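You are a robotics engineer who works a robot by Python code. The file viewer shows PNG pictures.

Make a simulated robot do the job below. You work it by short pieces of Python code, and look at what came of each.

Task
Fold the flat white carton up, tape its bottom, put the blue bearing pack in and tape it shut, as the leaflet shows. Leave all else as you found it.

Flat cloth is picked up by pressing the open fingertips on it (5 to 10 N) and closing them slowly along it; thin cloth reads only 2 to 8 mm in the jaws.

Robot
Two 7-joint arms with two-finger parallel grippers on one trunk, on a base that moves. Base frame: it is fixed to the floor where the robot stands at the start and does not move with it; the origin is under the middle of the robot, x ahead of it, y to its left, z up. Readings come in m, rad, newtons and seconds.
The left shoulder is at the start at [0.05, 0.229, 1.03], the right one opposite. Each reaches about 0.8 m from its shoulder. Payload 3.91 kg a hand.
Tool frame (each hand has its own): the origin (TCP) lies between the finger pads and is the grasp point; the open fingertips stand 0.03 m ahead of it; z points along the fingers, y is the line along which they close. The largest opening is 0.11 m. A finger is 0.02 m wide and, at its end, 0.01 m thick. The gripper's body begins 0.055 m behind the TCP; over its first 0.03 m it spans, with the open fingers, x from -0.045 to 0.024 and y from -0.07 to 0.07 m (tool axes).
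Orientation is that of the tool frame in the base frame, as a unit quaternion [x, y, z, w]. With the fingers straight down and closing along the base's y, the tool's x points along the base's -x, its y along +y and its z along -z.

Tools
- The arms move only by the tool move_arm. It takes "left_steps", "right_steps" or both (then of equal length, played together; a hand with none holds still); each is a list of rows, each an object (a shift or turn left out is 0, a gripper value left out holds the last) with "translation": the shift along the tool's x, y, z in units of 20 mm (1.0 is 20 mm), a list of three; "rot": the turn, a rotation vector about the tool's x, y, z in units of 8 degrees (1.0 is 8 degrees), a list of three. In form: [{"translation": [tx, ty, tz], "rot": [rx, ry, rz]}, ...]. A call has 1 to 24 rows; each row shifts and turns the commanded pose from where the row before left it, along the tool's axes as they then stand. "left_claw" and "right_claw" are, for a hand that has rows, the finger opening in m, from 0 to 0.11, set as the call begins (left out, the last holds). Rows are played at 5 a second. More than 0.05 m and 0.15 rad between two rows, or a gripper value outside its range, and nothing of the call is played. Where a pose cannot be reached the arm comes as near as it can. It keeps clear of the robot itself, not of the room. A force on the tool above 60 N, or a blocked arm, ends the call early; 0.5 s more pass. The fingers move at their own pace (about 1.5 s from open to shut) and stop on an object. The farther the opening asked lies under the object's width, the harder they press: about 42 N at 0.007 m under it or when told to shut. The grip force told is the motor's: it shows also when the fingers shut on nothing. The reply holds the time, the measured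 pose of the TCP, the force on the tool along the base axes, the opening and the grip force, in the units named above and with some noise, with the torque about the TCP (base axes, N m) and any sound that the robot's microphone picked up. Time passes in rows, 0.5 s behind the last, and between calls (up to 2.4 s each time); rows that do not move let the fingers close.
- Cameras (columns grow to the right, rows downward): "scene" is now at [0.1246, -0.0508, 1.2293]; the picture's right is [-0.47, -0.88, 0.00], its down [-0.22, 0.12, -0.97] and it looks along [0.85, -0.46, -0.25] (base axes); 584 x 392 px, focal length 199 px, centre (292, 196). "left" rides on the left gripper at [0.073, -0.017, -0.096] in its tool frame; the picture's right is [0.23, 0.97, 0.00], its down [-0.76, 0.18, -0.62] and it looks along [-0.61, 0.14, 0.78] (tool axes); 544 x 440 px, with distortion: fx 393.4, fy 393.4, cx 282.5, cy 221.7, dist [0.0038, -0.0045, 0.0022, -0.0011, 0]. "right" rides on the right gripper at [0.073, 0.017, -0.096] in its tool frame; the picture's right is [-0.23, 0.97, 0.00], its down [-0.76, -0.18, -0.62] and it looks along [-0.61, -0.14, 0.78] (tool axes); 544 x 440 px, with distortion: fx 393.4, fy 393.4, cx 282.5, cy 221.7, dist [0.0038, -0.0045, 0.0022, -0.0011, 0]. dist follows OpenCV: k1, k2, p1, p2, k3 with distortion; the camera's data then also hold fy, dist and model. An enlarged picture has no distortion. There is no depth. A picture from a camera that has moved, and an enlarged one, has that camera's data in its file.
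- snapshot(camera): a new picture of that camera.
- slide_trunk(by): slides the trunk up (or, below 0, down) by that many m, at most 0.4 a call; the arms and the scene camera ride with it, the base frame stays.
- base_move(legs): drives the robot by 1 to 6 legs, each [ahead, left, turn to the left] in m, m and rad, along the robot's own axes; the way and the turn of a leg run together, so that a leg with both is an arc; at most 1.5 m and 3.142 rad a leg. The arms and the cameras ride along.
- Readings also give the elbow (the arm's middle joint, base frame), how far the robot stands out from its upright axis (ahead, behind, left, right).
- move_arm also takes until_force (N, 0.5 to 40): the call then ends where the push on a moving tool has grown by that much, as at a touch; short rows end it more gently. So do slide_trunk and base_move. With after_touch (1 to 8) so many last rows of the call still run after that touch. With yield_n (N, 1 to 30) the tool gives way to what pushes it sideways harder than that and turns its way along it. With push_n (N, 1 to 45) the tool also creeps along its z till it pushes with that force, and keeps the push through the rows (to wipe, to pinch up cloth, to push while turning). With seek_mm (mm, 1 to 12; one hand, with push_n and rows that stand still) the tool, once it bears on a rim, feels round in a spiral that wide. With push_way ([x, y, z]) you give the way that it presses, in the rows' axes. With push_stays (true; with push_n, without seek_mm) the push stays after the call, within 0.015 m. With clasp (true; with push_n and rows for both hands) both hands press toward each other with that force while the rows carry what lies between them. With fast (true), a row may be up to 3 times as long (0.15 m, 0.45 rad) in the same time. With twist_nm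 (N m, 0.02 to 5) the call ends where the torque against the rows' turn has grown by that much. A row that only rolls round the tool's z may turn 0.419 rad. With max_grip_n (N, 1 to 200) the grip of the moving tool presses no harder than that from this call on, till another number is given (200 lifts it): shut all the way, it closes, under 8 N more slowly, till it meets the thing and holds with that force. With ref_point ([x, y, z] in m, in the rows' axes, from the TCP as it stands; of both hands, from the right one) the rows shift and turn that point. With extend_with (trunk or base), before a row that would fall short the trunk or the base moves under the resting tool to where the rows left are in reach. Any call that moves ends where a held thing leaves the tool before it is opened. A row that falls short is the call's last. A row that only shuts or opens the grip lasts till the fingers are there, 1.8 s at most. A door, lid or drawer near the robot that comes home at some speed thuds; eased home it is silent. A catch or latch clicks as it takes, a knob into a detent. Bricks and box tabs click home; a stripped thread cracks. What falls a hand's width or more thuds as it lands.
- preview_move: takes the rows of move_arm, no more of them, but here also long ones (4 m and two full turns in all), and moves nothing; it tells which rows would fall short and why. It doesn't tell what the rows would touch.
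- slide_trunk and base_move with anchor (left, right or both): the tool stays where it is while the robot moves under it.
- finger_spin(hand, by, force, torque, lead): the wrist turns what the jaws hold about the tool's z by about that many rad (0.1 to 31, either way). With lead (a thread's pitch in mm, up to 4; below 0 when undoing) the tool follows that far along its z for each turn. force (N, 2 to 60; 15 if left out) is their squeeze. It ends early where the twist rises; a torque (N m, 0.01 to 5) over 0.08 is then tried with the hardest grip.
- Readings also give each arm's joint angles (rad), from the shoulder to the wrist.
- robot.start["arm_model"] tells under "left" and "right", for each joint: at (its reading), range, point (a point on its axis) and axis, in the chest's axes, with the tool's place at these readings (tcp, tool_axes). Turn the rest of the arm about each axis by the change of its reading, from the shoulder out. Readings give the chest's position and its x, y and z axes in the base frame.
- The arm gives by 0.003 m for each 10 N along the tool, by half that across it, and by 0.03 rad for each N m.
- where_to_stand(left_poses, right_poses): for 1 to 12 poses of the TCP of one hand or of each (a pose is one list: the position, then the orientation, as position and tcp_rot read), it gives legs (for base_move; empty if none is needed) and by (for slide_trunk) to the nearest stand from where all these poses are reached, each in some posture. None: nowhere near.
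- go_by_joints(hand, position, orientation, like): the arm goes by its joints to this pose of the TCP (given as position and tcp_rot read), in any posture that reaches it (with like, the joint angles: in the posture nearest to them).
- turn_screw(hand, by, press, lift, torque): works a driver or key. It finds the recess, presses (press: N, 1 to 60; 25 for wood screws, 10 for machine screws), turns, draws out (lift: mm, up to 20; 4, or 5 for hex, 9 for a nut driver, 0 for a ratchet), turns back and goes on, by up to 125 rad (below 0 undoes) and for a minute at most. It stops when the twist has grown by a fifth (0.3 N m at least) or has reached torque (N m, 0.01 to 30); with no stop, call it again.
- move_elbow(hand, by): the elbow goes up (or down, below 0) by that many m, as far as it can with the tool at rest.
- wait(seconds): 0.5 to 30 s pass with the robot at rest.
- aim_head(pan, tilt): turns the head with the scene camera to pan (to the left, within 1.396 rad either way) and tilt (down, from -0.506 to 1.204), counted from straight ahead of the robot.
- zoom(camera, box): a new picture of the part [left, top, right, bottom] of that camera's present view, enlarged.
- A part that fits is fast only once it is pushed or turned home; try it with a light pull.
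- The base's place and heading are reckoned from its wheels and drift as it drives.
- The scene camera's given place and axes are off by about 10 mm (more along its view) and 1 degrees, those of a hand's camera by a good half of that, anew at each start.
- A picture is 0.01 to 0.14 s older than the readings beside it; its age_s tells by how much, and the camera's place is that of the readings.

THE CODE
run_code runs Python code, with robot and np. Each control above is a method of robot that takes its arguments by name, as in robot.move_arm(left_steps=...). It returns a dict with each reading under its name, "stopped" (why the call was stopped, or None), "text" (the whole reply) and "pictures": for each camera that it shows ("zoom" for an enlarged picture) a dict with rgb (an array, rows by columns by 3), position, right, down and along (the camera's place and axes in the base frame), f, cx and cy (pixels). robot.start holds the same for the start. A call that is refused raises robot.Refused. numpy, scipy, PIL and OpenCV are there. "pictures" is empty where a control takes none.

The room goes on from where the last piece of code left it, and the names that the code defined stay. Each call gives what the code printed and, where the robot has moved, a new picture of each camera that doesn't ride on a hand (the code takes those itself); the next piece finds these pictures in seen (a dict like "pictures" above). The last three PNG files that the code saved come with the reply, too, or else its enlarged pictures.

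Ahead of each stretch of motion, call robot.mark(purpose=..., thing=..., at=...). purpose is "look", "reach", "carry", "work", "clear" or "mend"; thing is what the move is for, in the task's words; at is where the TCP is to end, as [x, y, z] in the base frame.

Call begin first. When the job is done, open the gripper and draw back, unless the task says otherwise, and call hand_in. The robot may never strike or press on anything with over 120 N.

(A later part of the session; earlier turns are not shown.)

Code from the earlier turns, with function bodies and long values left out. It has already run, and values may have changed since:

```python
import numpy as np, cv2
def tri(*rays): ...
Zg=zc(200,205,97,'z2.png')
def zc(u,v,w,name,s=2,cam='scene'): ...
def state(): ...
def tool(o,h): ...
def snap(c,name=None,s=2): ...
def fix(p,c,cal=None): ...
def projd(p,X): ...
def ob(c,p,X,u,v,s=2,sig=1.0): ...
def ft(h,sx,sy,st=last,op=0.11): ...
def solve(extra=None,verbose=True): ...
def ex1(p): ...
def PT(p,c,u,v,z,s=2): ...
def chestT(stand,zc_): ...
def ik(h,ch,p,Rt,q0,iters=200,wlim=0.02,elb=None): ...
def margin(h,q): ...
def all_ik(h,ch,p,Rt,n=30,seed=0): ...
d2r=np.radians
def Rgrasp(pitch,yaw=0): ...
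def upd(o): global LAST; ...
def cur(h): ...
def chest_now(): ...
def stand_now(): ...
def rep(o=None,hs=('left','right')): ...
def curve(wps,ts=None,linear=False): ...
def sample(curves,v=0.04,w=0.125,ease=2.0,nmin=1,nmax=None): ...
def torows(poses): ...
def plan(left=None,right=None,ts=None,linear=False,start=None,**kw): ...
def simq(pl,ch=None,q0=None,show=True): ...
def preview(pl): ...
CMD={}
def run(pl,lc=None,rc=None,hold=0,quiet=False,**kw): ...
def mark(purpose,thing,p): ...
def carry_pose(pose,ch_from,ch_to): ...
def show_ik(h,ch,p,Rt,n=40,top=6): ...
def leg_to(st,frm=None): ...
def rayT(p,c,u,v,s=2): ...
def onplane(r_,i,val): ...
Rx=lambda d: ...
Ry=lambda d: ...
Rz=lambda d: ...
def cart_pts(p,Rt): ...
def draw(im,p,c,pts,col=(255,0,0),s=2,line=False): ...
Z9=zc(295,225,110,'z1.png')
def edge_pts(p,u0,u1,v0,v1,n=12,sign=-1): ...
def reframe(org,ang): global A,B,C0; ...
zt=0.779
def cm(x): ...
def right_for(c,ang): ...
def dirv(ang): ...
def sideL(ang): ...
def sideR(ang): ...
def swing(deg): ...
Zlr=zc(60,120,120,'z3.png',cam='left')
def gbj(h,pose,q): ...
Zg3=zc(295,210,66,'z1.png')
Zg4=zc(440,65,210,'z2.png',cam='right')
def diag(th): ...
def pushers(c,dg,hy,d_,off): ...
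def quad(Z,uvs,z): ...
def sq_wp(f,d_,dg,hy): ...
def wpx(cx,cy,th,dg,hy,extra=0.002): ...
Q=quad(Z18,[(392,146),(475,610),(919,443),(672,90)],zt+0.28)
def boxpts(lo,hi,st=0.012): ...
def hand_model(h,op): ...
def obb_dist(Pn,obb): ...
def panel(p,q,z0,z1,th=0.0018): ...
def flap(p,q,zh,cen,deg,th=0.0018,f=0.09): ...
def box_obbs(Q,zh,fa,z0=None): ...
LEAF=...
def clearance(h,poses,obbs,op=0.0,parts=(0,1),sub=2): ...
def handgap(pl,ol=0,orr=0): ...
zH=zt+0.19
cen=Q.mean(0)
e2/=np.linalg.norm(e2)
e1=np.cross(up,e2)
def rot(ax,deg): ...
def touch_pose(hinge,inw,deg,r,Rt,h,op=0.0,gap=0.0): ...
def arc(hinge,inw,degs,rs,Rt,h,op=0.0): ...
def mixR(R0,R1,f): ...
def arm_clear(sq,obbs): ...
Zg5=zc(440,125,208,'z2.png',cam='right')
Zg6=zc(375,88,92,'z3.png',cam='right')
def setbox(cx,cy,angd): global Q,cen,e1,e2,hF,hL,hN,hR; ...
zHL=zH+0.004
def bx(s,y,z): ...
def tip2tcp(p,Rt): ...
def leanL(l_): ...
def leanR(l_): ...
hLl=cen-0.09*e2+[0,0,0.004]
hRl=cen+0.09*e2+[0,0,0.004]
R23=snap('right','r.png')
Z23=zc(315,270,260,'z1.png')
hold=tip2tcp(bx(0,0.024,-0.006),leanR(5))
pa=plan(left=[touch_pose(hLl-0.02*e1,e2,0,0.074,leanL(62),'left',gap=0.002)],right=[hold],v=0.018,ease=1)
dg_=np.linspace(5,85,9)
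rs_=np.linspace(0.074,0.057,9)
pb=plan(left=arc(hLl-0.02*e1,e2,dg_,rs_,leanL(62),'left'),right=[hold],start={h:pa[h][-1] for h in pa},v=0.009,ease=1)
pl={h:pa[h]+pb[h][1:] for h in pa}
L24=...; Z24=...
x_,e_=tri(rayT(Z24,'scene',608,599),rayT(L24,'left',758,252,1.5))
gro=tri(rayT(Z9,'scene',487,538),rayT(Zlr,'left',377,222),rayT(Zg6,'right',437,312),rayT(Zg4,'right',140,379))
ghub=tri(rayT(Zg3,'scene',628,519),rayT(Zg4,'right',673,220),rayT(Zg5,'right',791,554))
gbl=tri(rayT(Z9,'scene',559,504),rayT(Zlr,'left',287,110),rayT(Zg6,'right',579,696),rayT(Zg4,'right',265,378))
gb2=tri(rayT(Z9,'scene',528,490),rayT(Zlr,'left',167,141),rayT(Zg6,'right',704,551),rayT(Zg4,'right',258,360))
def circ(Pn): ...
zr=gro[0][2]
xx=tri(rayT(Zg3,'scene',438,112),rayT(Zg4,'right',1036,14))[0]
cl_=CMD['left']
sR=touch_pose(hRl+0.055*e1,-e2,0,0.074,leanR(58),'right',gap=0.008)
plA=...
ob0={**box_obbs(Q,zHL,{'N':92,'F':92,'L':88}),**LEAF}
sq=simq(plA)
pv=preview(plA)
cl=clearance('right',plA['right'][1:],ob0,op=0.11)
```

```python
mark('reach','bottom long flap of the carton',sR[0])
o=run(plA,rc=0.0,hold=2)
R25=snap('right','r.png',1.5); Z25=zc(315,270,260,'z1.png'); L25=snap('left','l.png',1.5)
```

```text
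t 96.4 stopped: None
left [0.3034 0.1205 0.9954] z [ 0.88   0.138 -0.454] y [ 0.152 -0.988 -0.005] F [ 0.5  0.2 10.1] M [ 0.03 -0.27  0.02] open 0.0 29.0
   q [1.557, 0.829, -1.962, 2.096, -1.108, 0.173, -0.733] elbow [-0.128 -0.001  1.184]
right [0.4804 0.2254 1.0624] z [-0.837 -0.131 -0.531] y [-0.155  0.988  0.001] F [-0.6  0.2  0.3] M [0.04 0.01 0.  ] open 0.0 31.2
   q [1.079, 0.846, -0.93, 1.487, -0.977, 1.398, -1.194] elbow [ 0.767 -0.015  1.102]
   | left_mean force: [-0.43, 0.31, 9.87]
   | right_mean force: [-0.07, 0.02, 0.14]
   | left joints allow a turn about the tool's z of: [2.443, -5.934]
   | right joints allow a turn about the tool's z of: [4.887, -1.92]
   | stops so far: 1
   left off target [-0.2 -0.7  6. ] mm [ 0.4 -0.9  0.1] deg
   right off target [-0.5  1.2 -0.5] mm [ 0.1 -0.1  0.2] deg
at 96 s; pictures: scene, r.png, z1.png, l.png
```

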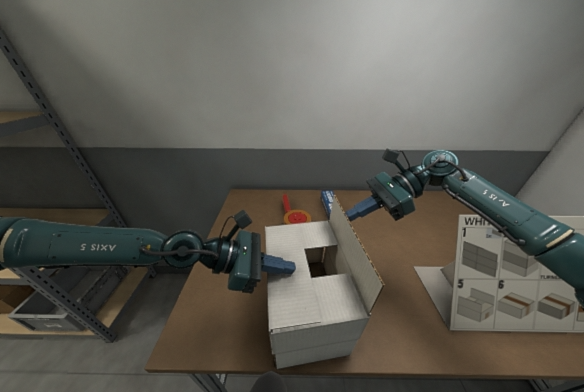

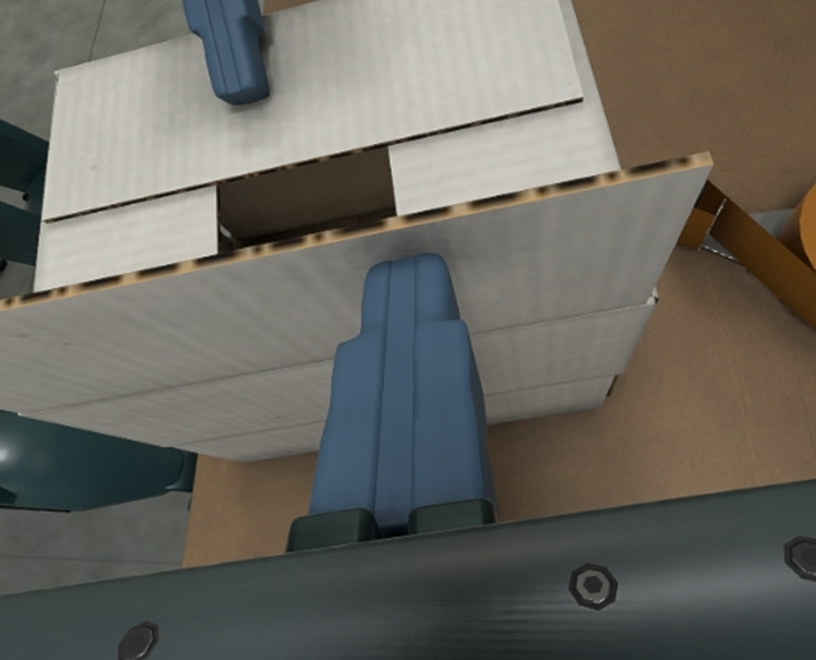

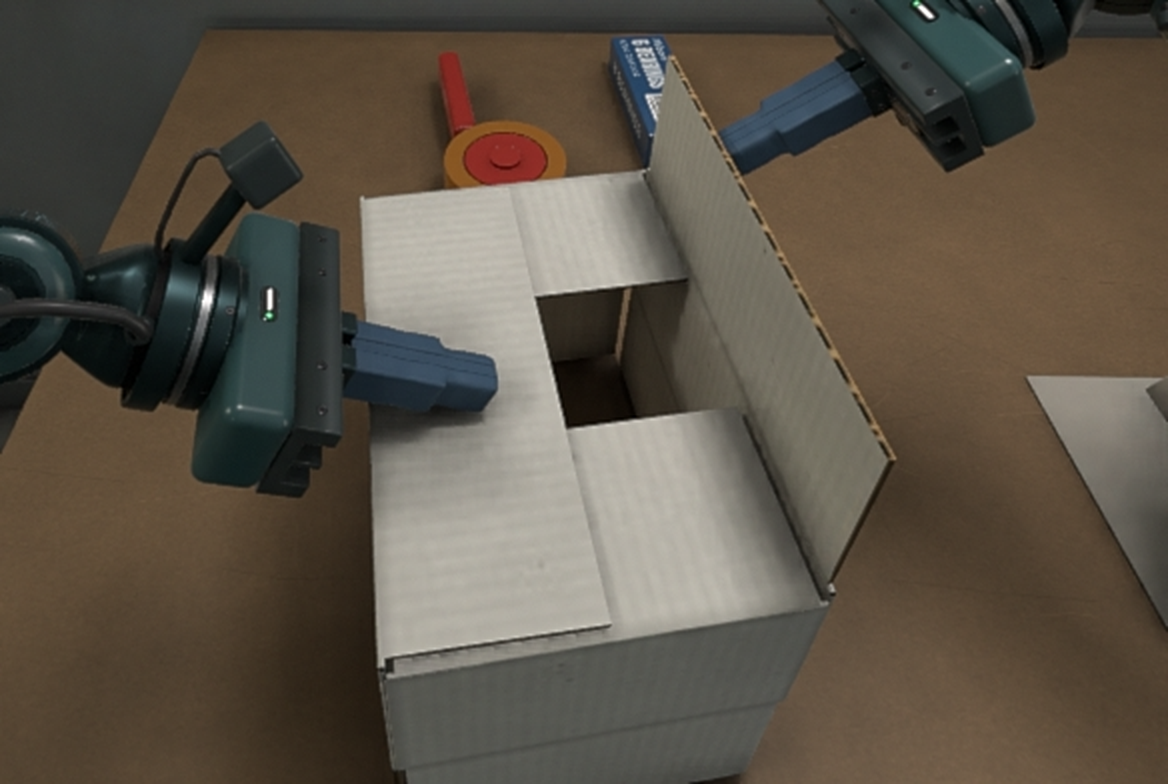

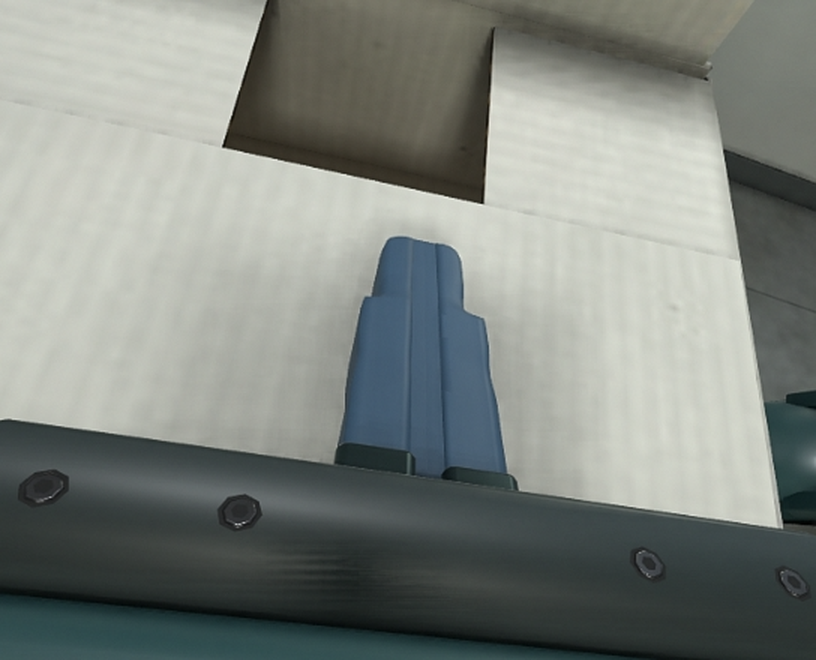

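```python
def syz(x): return np.array([(x-cen)@e1,(x-cen)@e2,x[2]-zH])
a_=tri(rayT(Z25,'scene',610,626),rayT(R25,'right',45,219,1.5)); b_=tri(rayT(Z25,'scene',511,188),rayT(R25,'right',583,98,1.5)); print(syz(a_[0]),a_[1],syz(b_[0]),b_[1])
print('R flap top far corner',syz(tri(rayT(Z25,'scene',673,57),rayT(R25,'right',710,153,1.5))[0]))
zTop=0.9735
ths=[3,15,30,45,60,72,80]; rr=[0.079,0.079,0.079,0.079,0.080,0.083,0.088]; ll=[58,55,50,40,27,14,5]; ss=[0.055,0.055,0.055,0.057,0.06,0.066,0.072]
wr=[touch_pose(hRl+[0,0,-0.001]+s_*e1,-e2,t_,r_,leanR(l_),'right') for t_,r_,l_,s_ in zip(ths,rr,ll,ss)]
wr+=[tip2tcp(bx(0.075,0.0,zTop-zH+0.006),leanR(0)),tip2tcp(bx(0.075,0.0,zTop-zH-0.003),leanR(0))]
pl=plan(right=wr,ts=[0,1,2.3,4,5.7,7.4,8.8,9.9,11,12],v=0.009,w=0.08,ease=1.5)
sq=simq(pl); pv=preview(pl); print(handgap({'left':[cur('left')]*len(pl['right']),'right':pl['right']}))
if 'every row' in pv['text']:
    mark('work','bottom long flap of the carton',pl['right'][-1][0])
    o=run(pl,hold=2); rep(o,('left',))
    R26=snap('right','r.png',1.5); Z26=zc(315,270,260,'z1.png'); L26=snap('left','l.png',1.5)
```

```text
[-0.1278 -0.0011  0.0033] [0.0005519405938603709, 0.000551940593860336] [0.1236 0.0029 0.0053] [0.0005324149965309807, 0.0005324149965310706]
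R flap top far corner [0.1255 0.0959 0.0949]
right 21 rows; max err 0.0 min margin 0.54 q end [ 1.67  0.29 -1.73  1.46 -1.46  1.45 -0.56] elbow [0.614 0.087 1.223]
preview: every row is in reach
0.04870011382495125
t 101.1 stopped: None
right [0.3486 0.2238 1.0068] z [-0.001  0.002 -1.   ] y [-0.149  0.989  0.002] F [ 4.5 -0.4 12.6] M [-0.36  0.05  0.06] open 0.0 30.7
   q [1.501, 0.295, -1.473, 1.452, -1.646, 1.641, -0.559] elbow [0.616 0.089 1.176]
   | left_mean force: [-1.37, 1.43, 3.91]
   | right_mean force: [1.66, -4.43, 12.49]
   | right joints allow a turn about the tool's z of: [3.491, -2.443]
   | stops so far: 1
   right off target [-0.  -0.3  6.3] mm [ 0.1  0.1 -0.1] deg
t 101.1 stopped: None
left [0.3018 0.1198 0.9914] z [ 0.869  0.139 -0.474] y [ 0.156 -0.988 -0.003] F [-2.  -1.4  3.1] M [-0.01  0.3   0.09] open 0.0 29.0
   q [1.587, 0.822, -1.995, 2.098, -1.121, 0.171, -0.709] elbow [-0.129  0.001  1.192]
   | left_mean force: [-1.37, 1.43, 3.91]
   | right_mean force: [1.66, -4.43, 12.49]
   | right joints allow a turn about the tool's z of: [3.491, -2.443]
   | stops so far: 1
at 101 s; pictures: scene, r.png, z1.png, l.png
```

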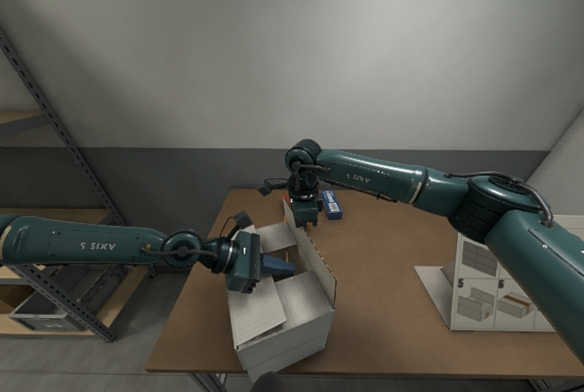

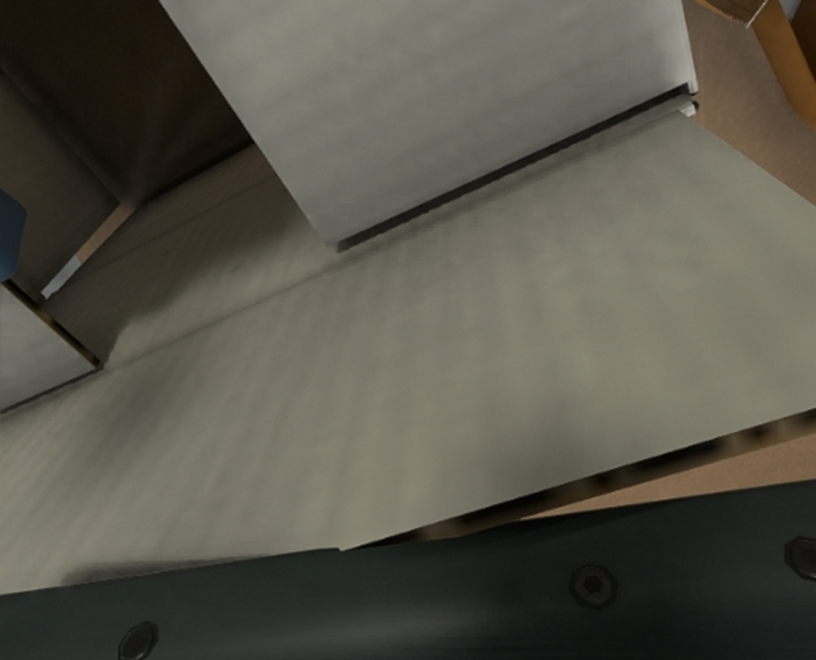

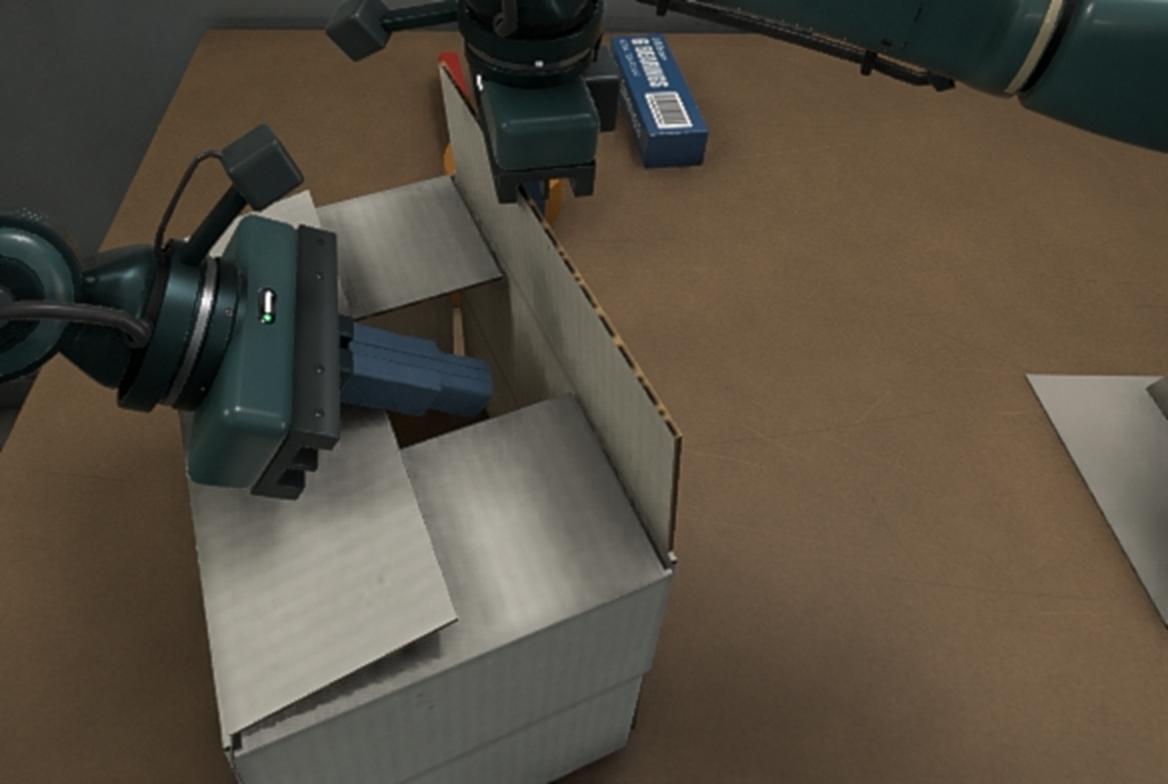

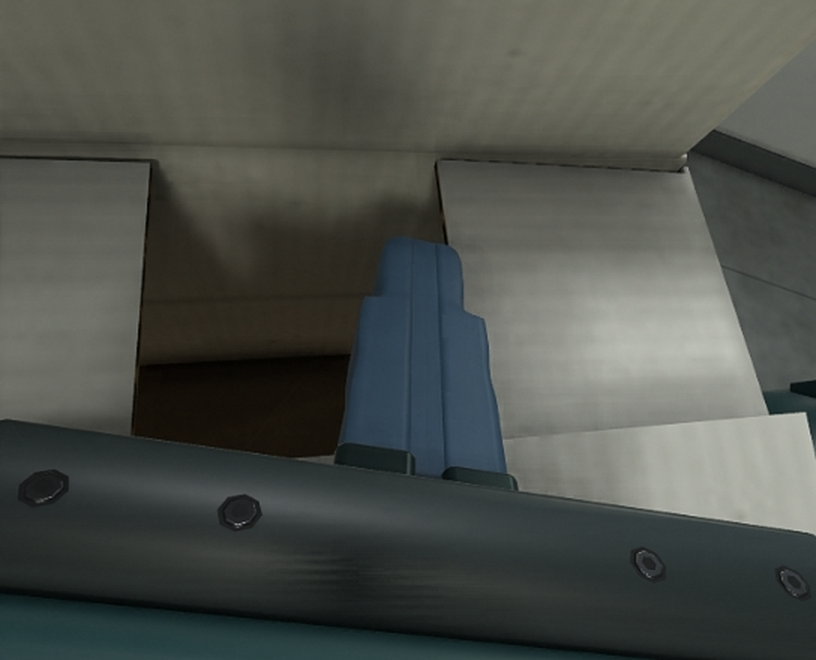

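```python
P2n=tri(rayT(Z26,'scene',671,562),rayT(L26,'left',686,162,1.5)); P1n=tri(rayT(Z26,'scene',453,178),rayT(R26,'right',694,100,1.5)); P3n=PT(Z26,'scene',233,750,zH)
print(P2n,P1n,P3n)
v=(P1n[0]-P2n[0])[:2]; an=np.degrees(np.arctan2(v[1],v[0]))-90; v2=(P2n[0]-P3n)[:2]; print('seam',an+90,'short',np.degrees(np.arctan2(v2[1],v2[0])))
cc=(P1n[0]+P3n)/2; print(cc); setbox(cc[0],cc[1],an)
print('left flap corner',syz(tri(rayT(Z26,'scene',456,621),rayT(L26,'left',806,413,1.5))[0]))
print('near short corner',syz(tri(rayT(Z26,'scene',574,394),rayT(L26,'left',438,160,1.5),rayT(R26,'right',102,369,1.5))[0]))
print('far short corner',syz(tri(rayT(Z26,'scene',500,276),rayT(L26,'left',151,159,1.5),rayT(R26,'right',333,246,1.5))[0]))
print('right flap top',syz(PT(Z26,'scene',680,435,1.063)),syz(PT(Z26,'scene',443,66,1.063)))
for h in('left','right'): t,Rt=cur(h); print(h,'tip',syz(t+0.03*Rt[:,2]))
setbox(0.360,0.150,8.7); print('before: near short corner',syz(tri(rayT(Z25,'scene',744,408),rayT(L25,'left',495,28,1.5))[0])); setbox(cc[0],cc[1],an)
Zq=zc(330,140,210,'z1.png',cam='right'); Zq2=zc(370,110,200,'z2.png',cam='left'); Zq3=zc(270,310,150,'z3.png')
```

```text
(array([0.4075, 0.048 , 0.9699]), [6.929451039325307e-05, 6.92945103931039e-05]) (array([0.3095, 0.2868, 0.9688]), [0.001757511143699859, 0.001757511143699842]) [ 0.2392 -0.0186  0.969 ]
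seam 112.30588842184761 short 21.610484664896443
[0.2744 0.1341 0.9689]
left flap corner [-0.1244 -0.0022  0.017 ]
near short corner [-0.0425  0.0901 -0.0002]
far short corner [0.0397 0.086  0.0009]
right flap top [-0.1278  0.0821  0.094 ] [0.1195 0.0811 0.094 ]
left tip [-0.0296  0.0457  0.0082]
right tip [0.0549 0.1028 0.0078]
before: near short corner [-0.0402  0.0909 -0.0024]
at 101 s; pictures: z1.png, z2.png, z3.png
```

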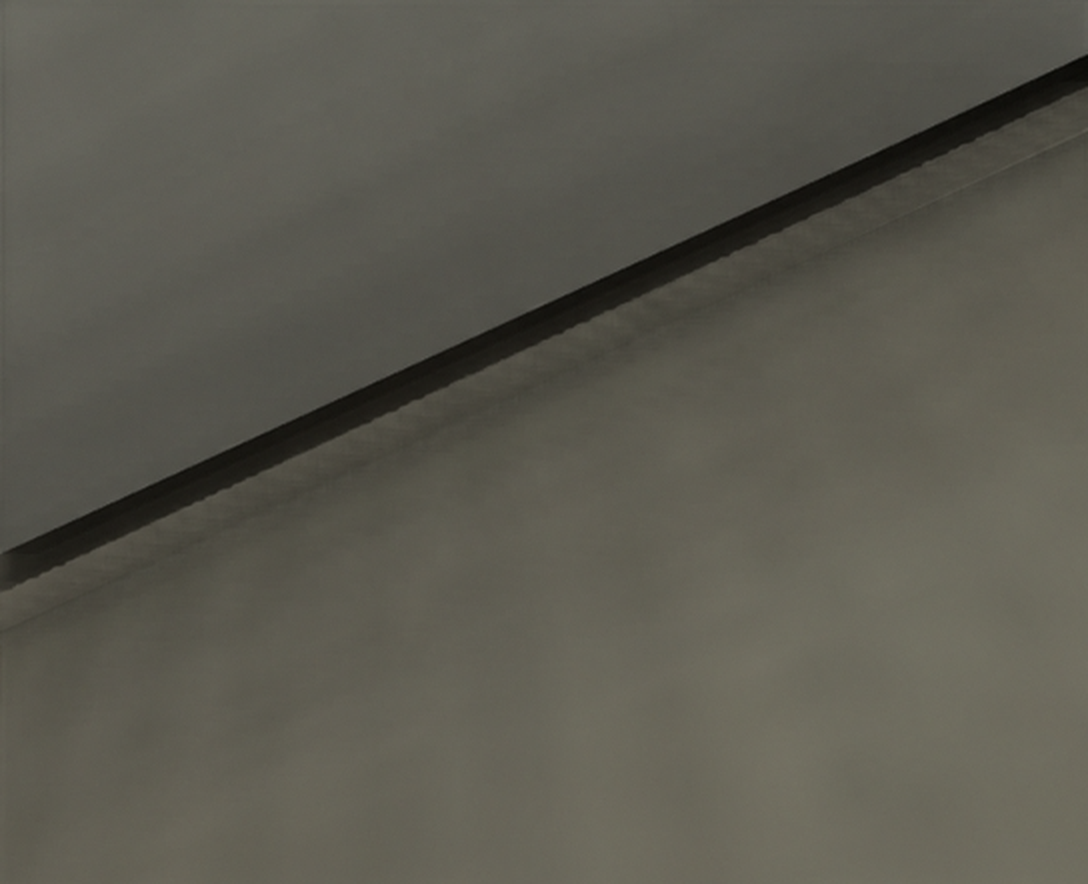

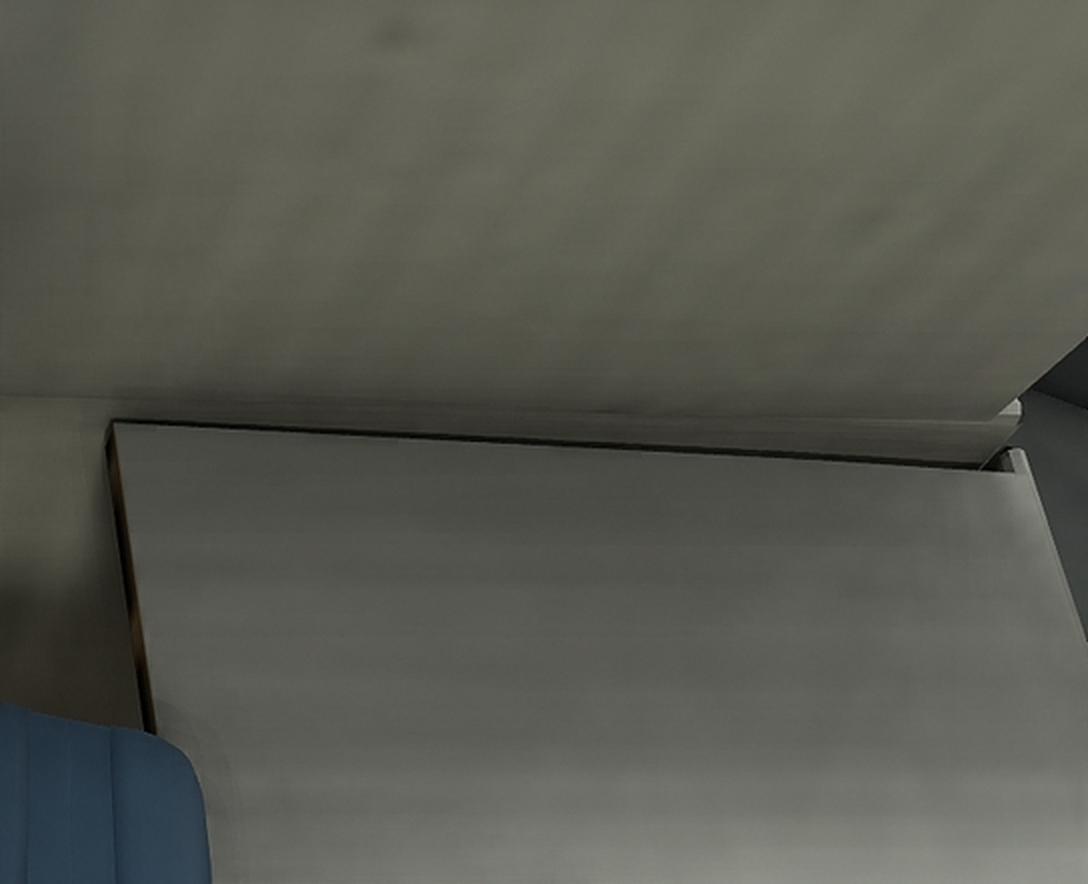

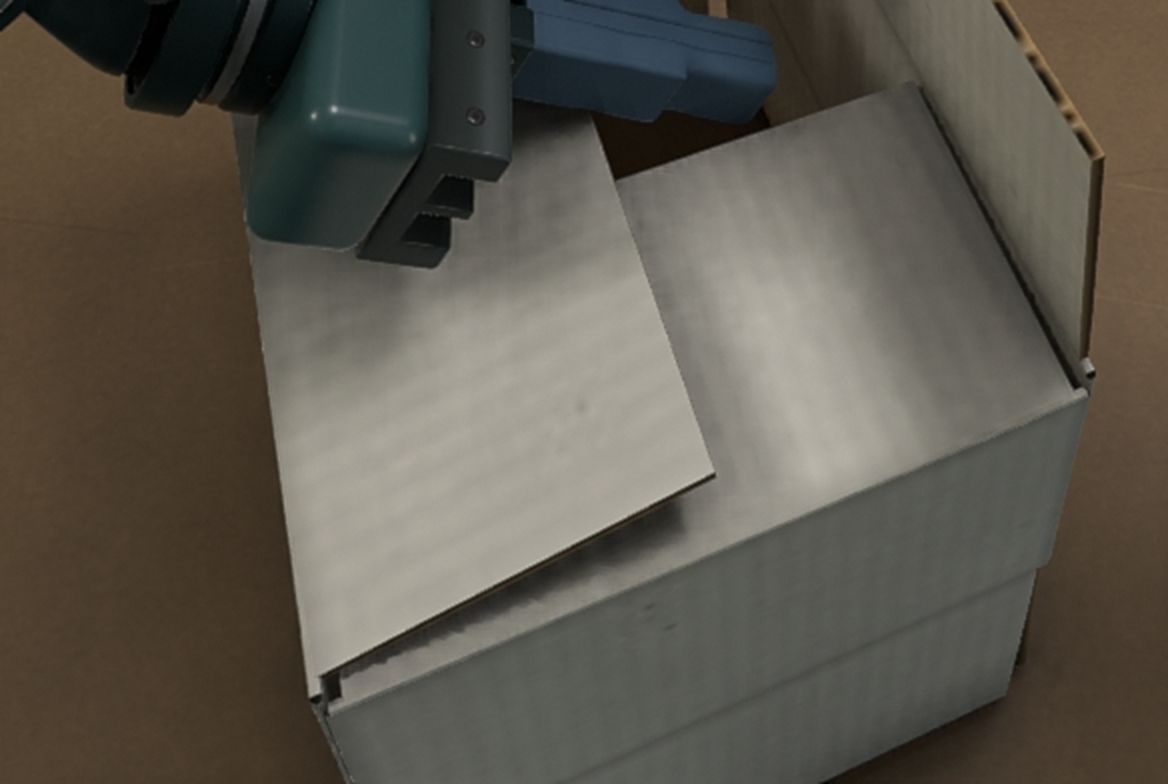

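```python
cl_=CMD['left']
wl=[tip2tcp(bx(-0.018,-0.004,0.016),Rz(-5)@leanL(70)),tip2tcp(bx(-0.005,-0.016,0.0115),leanL(81)),tip2tcp(bx(0.0,-0.012,0.0095),leanL(89))]
pl=plan(left=wl,start={'left':cl_},ts=[0,2,3.2,4],v=0.010,w=0.06,ease=1.5)
sq=simq(pl); pv=preview(pl); print(np.array([r_[0] for r_ in sq['left']])[::2].round(2))
print(handgap({'left':pl['left'],'right':[cur('right')]*len(pl['left'])}))
if 'every row' in pv['text']:
    mark('mend','white carton',pl['left'][-1][0])
    o=run(pl,hold=2); rep(o,('right',))
    Z27=zc(285,270,260,'z1.png'); L27=snap('left','l.png',1.5)
```

```text
left 13 rows; max err 0.0 min margin 0.29 q end [ 0.2   0.92 -0.72  2.08 -0.75  0.37 -1.6 ] elbow [-0.149 -0.17   1.004]
preview: every row is in reach
[[ 1.55  0.83 -1.96  2.09 -1.16  0.19 -0.69]
 [ 1.48  0.9  -1.89  2.13 -1.25  0.2  -0.63]
 [ 1.37  1.   -1.8   2.18 -1.31  0.2  -0.63]
 [ 1.22  1.09 -1.68  2.22 -1.29  0.17 -0.7 ]
 [ 0.86  1.13 -1.36  2.21 -1.05  0.17 -1.05]
 [ 0.48  1.08 -1.01  2.17 -0.85  0.21 -1.37]
 [ 0.23  0.95 -0.75  2.1  -0.75  0.34 -1.58]]
0.054138592805520455
t 104.2 stopped: stopped in row 13 (left hand): the force on the tool passed its limit at 66 N (the readings are from after the stop); the commanded pose is now the measured one
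left [0.222  0.1147 1.0046] z [ 0.902  0.4   -0.163] y [ 0.403 -0.915 -0.014] F [-0.8  1.4 19.9] M [-0.55  1.23  0.06] open 0.0 29.7
   q [0.59, 1.159, -1.082, 2.22, -0.78, 0.168, -1.372] elbow [-0.189 -0.138  1.084]
   | left joints allow a turn about the tool's z of: [1.92, -6.283]
   | stops so far: 2, the hardest at 66 N
   | stopped in row 13 (left hand): the force on the tool passed its limit at 66 N (the readings are from after the stop); the commanded pose is now the measured one
   left off target [-13.6  -3.4  25.6] mm [-2.5  8.   1.5] deg
t 104.2 stopped: stopped in row 13 (left hand): the force on the tool passed its limit at 66 N (the readings are from after the stop); the commanded pose is now the measured one
right [0.3452 0.2226 1.0052] z [ 0.001 -0.004 -1.   ] y [-0.149  0.989 -0.004] F [-1.9  0.2  6.5] M [-0.29  0.01 -0.07] open 0.0 30.8
   q [1.503, 0.284, -1.473, 1.442, -1.639, 1.644, -0.555] elbow [0.611 0.089 1.177]
   | left joints allow a turn about the tool's z of: [1.92, -6.283]
   | stops so far: 2, the hardest at 66 N
   | stopped in row 13 (left hand): the force on the tool passed its limit at 66 N (the readings are from after the stop); the commanded pose is now the measured one
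at 105 s; hardest force stop 66 N; pictures: scene, z1.png, l.png
```

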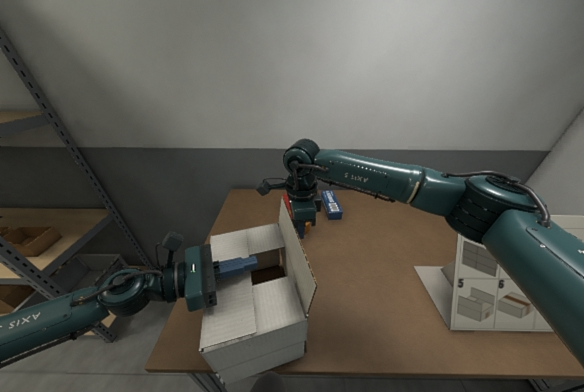

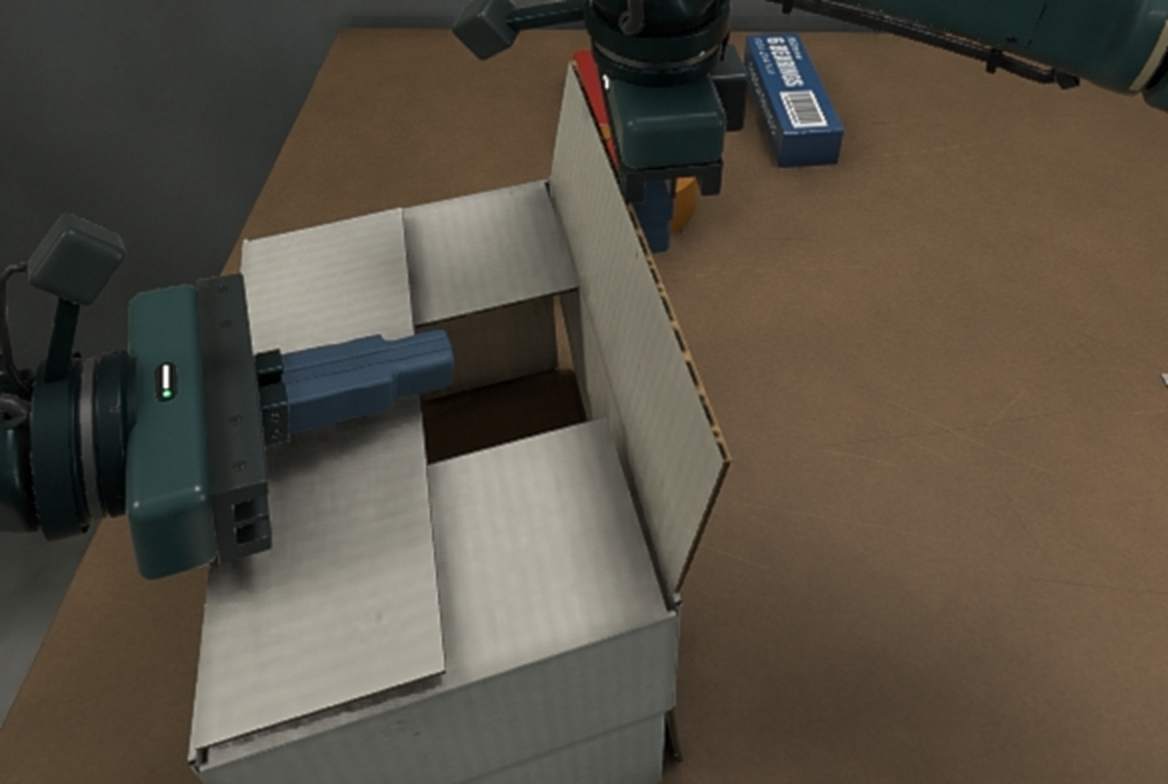

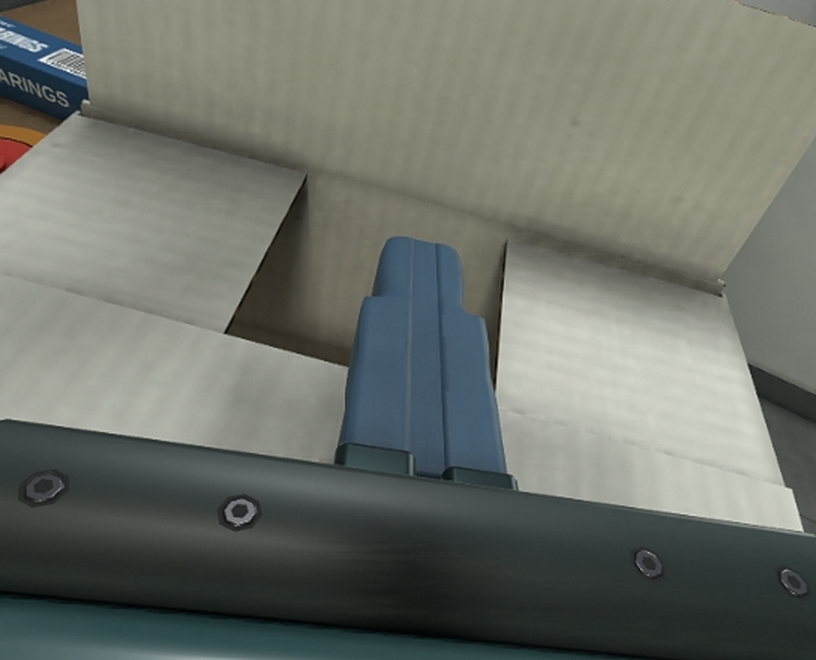

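```python
Z28=zc(255,330,170,'z1.png'); R28=snap('right','r.png',1.5); S28=snap('scene')
P2n=tri(rayT(Z27,'scene',676,603),rayT(L27,'left',723,287,1.5)); P1n=tri(rayT(Z27,'scene',549,183),rayT(L27,'left',84,107,1.5)); P3n=PT(Z27,'scene',192,764,zH+0.002); P0n=PT(Z27,'scene',245,240,zH+0.002)
print(P2n,P1n,P3n,P0n)
v=(P1n[0]-P2n[0]+P0n-P3n)[:2]; an=np.degrees(np.arctan2(v[1],v[0]))-90; v2=(P2n[0]-P3n+P1n[0]-P0n)[:2]; print('seam',an+90,'short',np.degrees(np.arctan2(v2[1],v2[0])))
cc=(P1n[0]+P3n+P2n[0]+P0n)/4; print(cc); setbox(cc[0],cc[1],an)
print('right flap top',syz(PT(Z27,'scene',728,461,1.061)),syz(PT(Z27,'scene',571,62,1.061)))
for h in('left','right'): t,Rt=cur(h); print(h,'tip',syz(t+0.03*Rt[:,2]),'rail',[syz(t+Rt@[x,0,-0.055]) for x in(-0.024,0.024)])
```

```text
(array([0.3529, 0.0327, 0.9713]), [0.0022912864247507467, 0.002291286424750664]) (array([0.2841, 0.2738, 0.9745]), [0.0004937319154193697, 0.0004937319154191583]) [ 0.1786 -0.0242  0.971 ] [0.1102 0.2261 0.971 ]
seam 105.60381310340833 short 16.726000211850486
[0.2314 0.1271 0.972 ]
right flap top [-0.1227  0.1059  0.092 ] [0.1299 0.107  0.092 ]
left tip [-0.0051  0.0168  0.0307] rail [array([-0.0175, -0.0701,  0.0209]), array([-0.017 , -0.0622,  0.0683])]
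right tip [0.0612 0.1352 0.0062] rail [array([0.0587, 0.1591, 0.0912]), array([0.0646, 0.1114, 0.0912])]
at 105 s; pictures: z1.png, r.png
```

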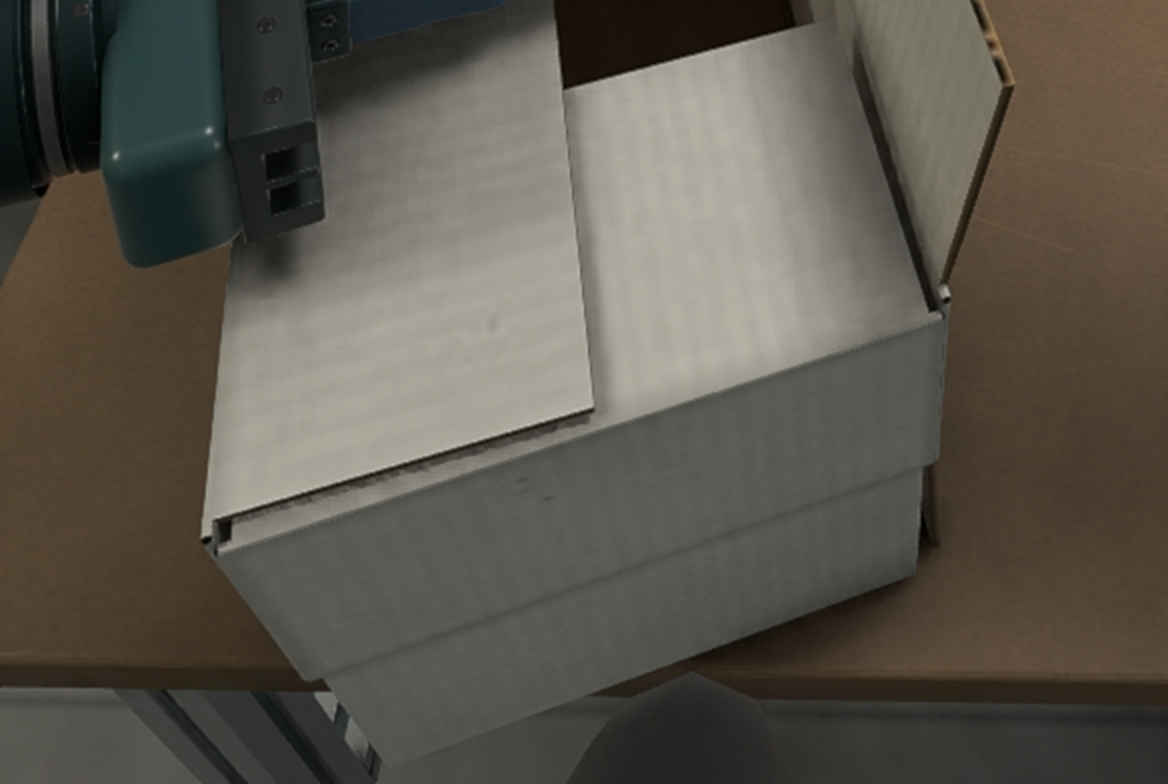

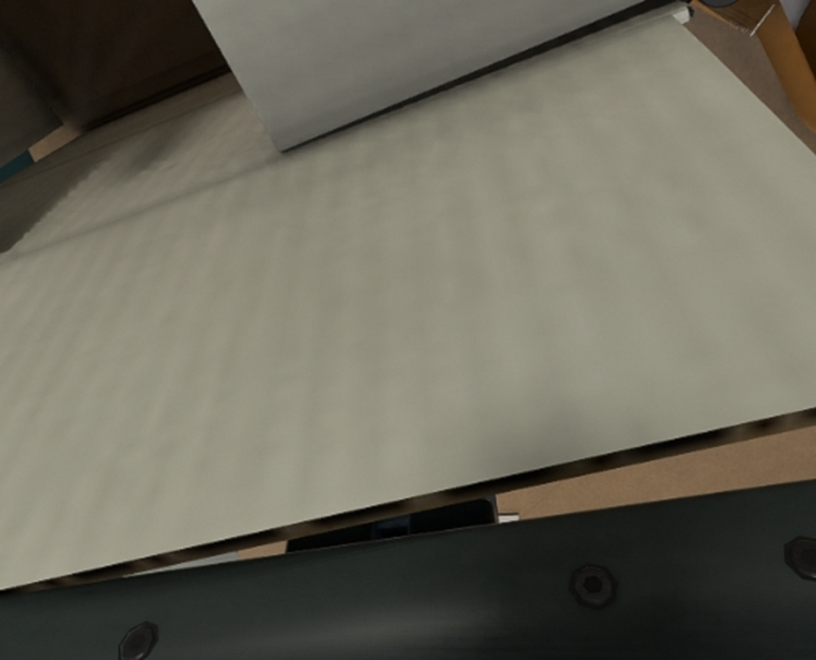

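```python
tl,Rl=cur('left'); tr,Rr_=cur('right')
wl=[(tl+[0,0,0.045]+0.003*e2,Rl),(tl+[0,0,0.105]-0.012*e2,mixR(Rl,leanL(10),0.15)),tip2tcp(bx(0,-0.06,0.125),leanL(35)),tip2tcp(bx(0,-0.095,0.112),leanL(12))]
wr=[(tr+[0,0,0.012]+0.008*e2,Rr_),tip2tcp(bx(0.04,0.175,0.03),leanR(18)),tip2tcp(bx(0.015,0.16,0.0),leanR(42)),tip2tcp(bx(0,0.125,-0.02),leanR(58))]
pl=plan(left=wl,right=wr,ts=[0,1,2.2,3.5,4.5],v=0.022,w=0.09)
ob0={**box_obbs(Q,zHL,{'N':88,'F':88,'L':20,'R':-10}),**LEAF}
sq=simq(pl); pv=preview(pl); print(np.array([r_[0] for r_ in sq['left']])[::3].round(2))
print(clearance('left',pl['left'][7:],ob0,op=0.11),clearance('right',pl['right'][3:],ob0,op=0.11),handgap(pl,0.11,0.11),arm_clear(sq,ob0))
```

```text
left 20 rows; max err 0.0 min margin 0.15 q end [ 1.84  1.02 -1.52  2.14 -1.26  1.52 -0.16] elbow [-0.164 -0.052  1.243]
right 20 rows; max err 0.0 min margin 0.41 q end [ 1.09  0.76 -1.31  1.64 -0.97  1.05 -1.28] elbow [0.746 0.001 1.088]
preview: every row is in reach
[[ 0.58  1.16 -1.07  2.22 -0.78  0.17 -1.37]
 [ 0.86  1.22 -1.25  2.29 -0.87  0.12 -1.14]
 [ 1.58  1.29 -1.75  2.36 -1.21  0.21 -0.52]
 [ 1.64  1.29 -1.6   2.34 -1.25  0.55 -0.35]
 [ 1.67  1.25 -1.48  2.26 -1.21  0.92 -0.32]
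 [ 1.73  1.16 -1.43  2.19 -1.21  1.23 -0.27]
 [ 1.8   1.06 -1.47  2.15 -1.25  1.47 -0.18]]
{'fL': (0.03, 6.5)} {'wR': (0.028, 17.0), 'fR': (0.011, 0.0)} 0.055200197701724 {}
at 105 s; pictures: scene
```

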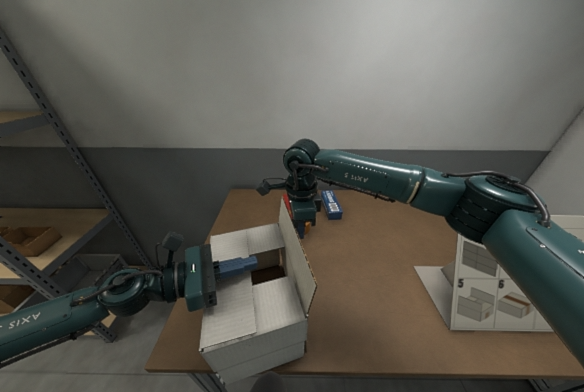

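```python
mark('mend','white carton',pl['left'][-1][0])
o=run(pl,lc=0.11,rc=0.09)
Z29=zc(275,275,260,'z1.png'); L29=snap('left','l.png',1.5); R29=snap('right','r.png',1.5)
```

```text
t 108.9 stopped: None
left [0.136  0.0973 1.1026] z [ 0.244  0.07  -0.967] y [ 0.255 -0.967 -0.005] F [-0.1  0.  -0.7] M [ 0.04 -0.03  0.01] open 0.1098 0.2
   q [1.969, 1.049, -1.695, 2.176, -1.236, 1.391, -0.206] elbow [-0.171 -0.06   1.26 ]
right [0.377  0.1687 0.9619] z [-0.816 -0.227 -0.531] y [-0.268  0.964  0.   ] F [ 0.5 -0.   0. ] M [ 0.   -0.02  0.02] open 0.0903 0.0
   q [0.937, 0.719, -1.098, 1.635, -1.108, 1.154, -1.223] elbow [ 0.738 -0.01   1.054]
   | left joints allow a turn about the tool's z of: [2.793, -3.491]
   | right joints allow a turn about the tool's z of: [5.061, -1.745]
   | stops so far: 2, the hardest at 66 N
   left off target [ 2.  -2.5 -7.7] mm [ 1.  -2.5 -0.8] deg
   right off target [ 0.7  1.1 -3. ] mm [ 0.  -0.1 -0.1] deg
at 109 s; pictures: scene, z1.png, l.png, r.png
```

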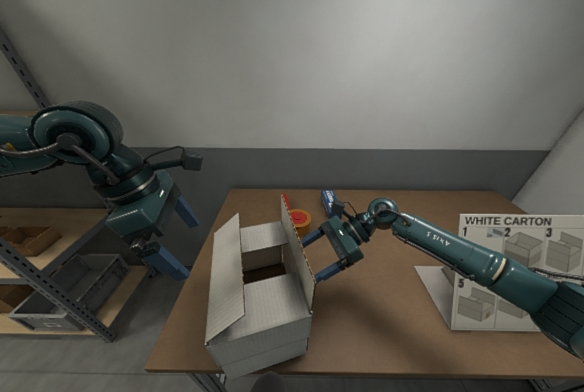

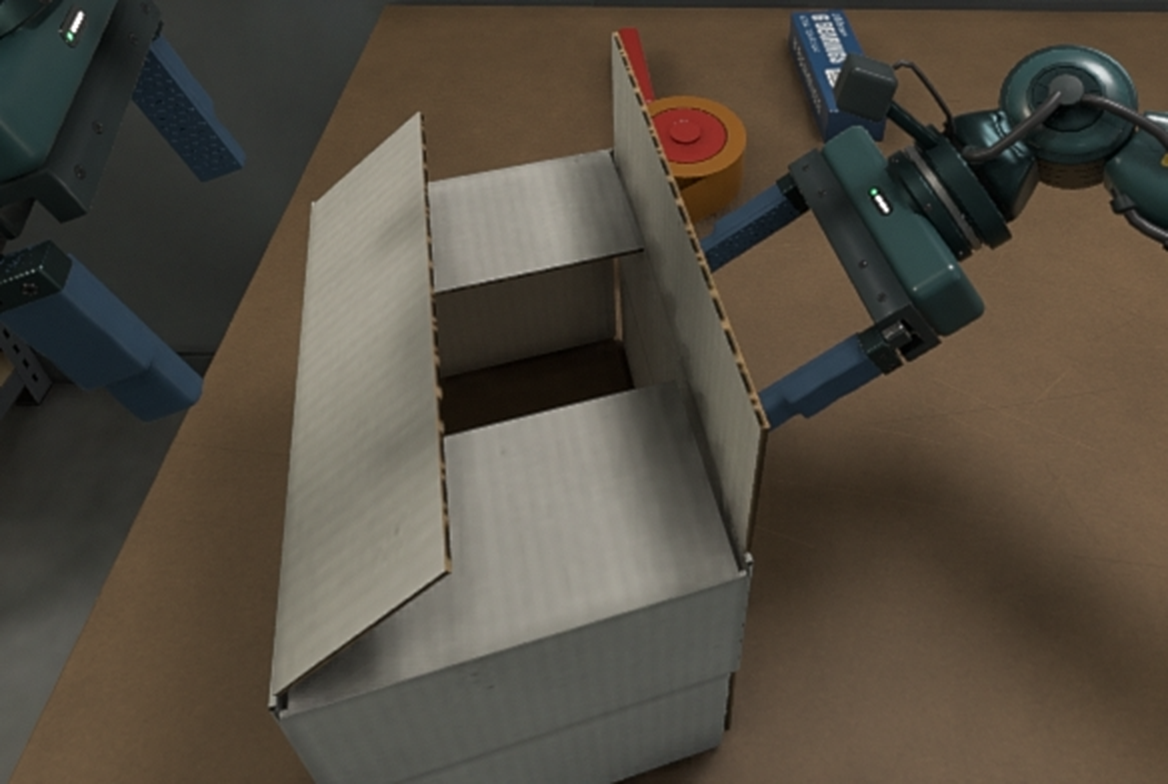

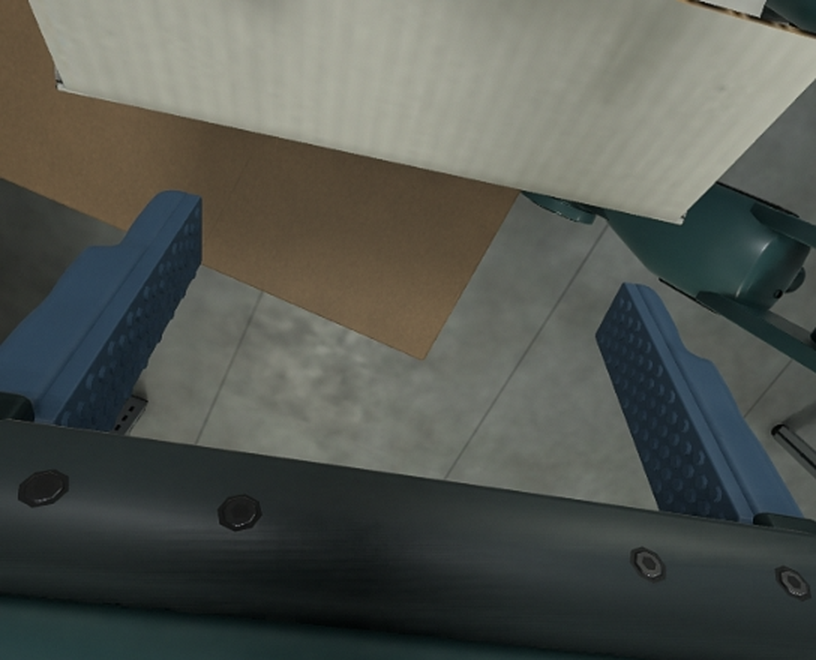

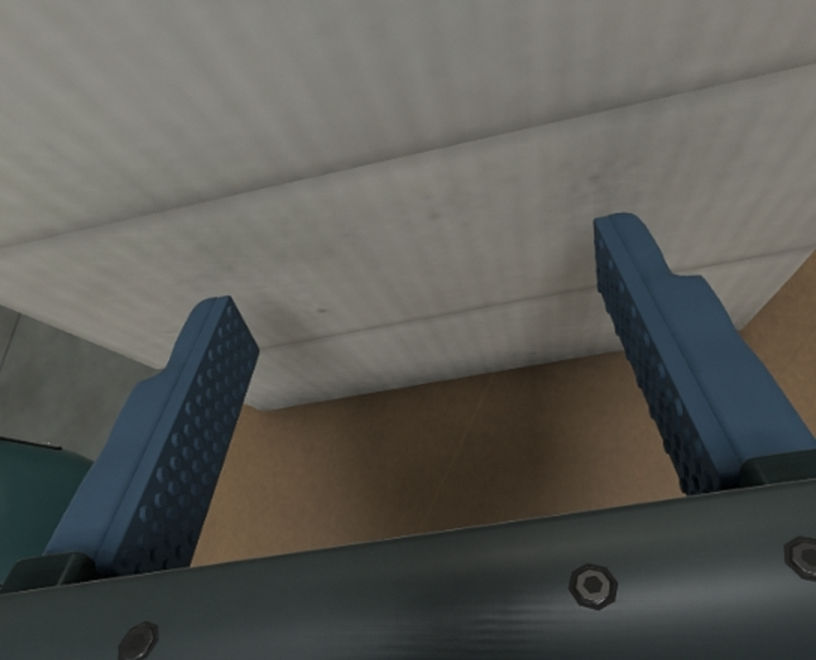

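```python
P0n=tri(rayT(Z29,'scene',313,204),rayT(L29,'left',60,90,1.5)); P3n=tri(rayT(Z29,'scene',273,705),rayT(L29,'left',682,223,1.5)); print(P0n,P3n)
P2n=PT(Z29,'scene',748,561,zH+0.003); P1n=PT(Z29,'scene',613,149,zH+0.003); P0n=P0n[0]; P3n=P3n[0]
def from4(P0n,P3n,P2n,P1n):
    v=(P1n-P2n+P0n-P3n)[:2]; an=np.degrees(np.arctan2(v[1],v[0]))-90; v2=(P2n-P3n+P1n-P0n)[:2]; cc=(P1n+P3n+P2n+P0n)/4
    print('seam',round(an+90,1),'short',round(np.degrees(np.arctan2(v2[1],v2[0])),1),'len',round(np.linalg.norm(v)/2,4),round(np.linalg.norm(v2)/2,4),cc); setbox(cc[0],cc[1],an)
from4(P0n,P3n,P2n,P1n)
def flap_angle(Z,uv,side,s_,cam='scene'):
    r_=rayT(Z,cam,*uv); best=None
    for th in np.arange(-30,110,0.25):
        X=cen+s_*e1+side*(0.0915-0.09*np.sin(d2r(th)))*e2+[0,0,0.003+0.09*np.cos(d2r(th))]; d=np.linalg.norm(np.cross(X-r_[0],r_[1]))
        if best is None or d<best[0]: best=(round(d,4),th)
    return best
print('left',flap_angle(Z29,(448,572),-1,-0.126),flap_angle(Z29,(420,113),-1,0.126),'right',flap_angle(Z29,(766,427),1,-0.126),flap_angle(Z29,(615,33),1,0.126))
for h in('left','right'): t,Rt=cur(h); print(h,'tip',syz(t+0.03*Rt[:,2]))
```

```text
(array([0.1219, 0.233 , 0.9745]), [0.000810703670137375, 0.0008107036701373407]) (array([ 0.1871, -0.0127,  0.9707]), [0.000552464650676156, 0.0005524646506761226])
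seam 105.1 short 16.6 len 0.2556 0.1824 [0.2419 0.1362 0.9723]
left (np.float64(0.0012), np.float64(51.75)) (np.float64(0.0003), np.float64(51.5)) right (np.float64(0.0025), np.float64(-1.25)) (np.float64(0.0019), np.float64(-1.25))
left tip [-0.0098 -0.1048  0.1046]
right tip [-0.0039  0.1135 -0.023 ]
at 109 s; pictures: none, as the robot has not moved
```

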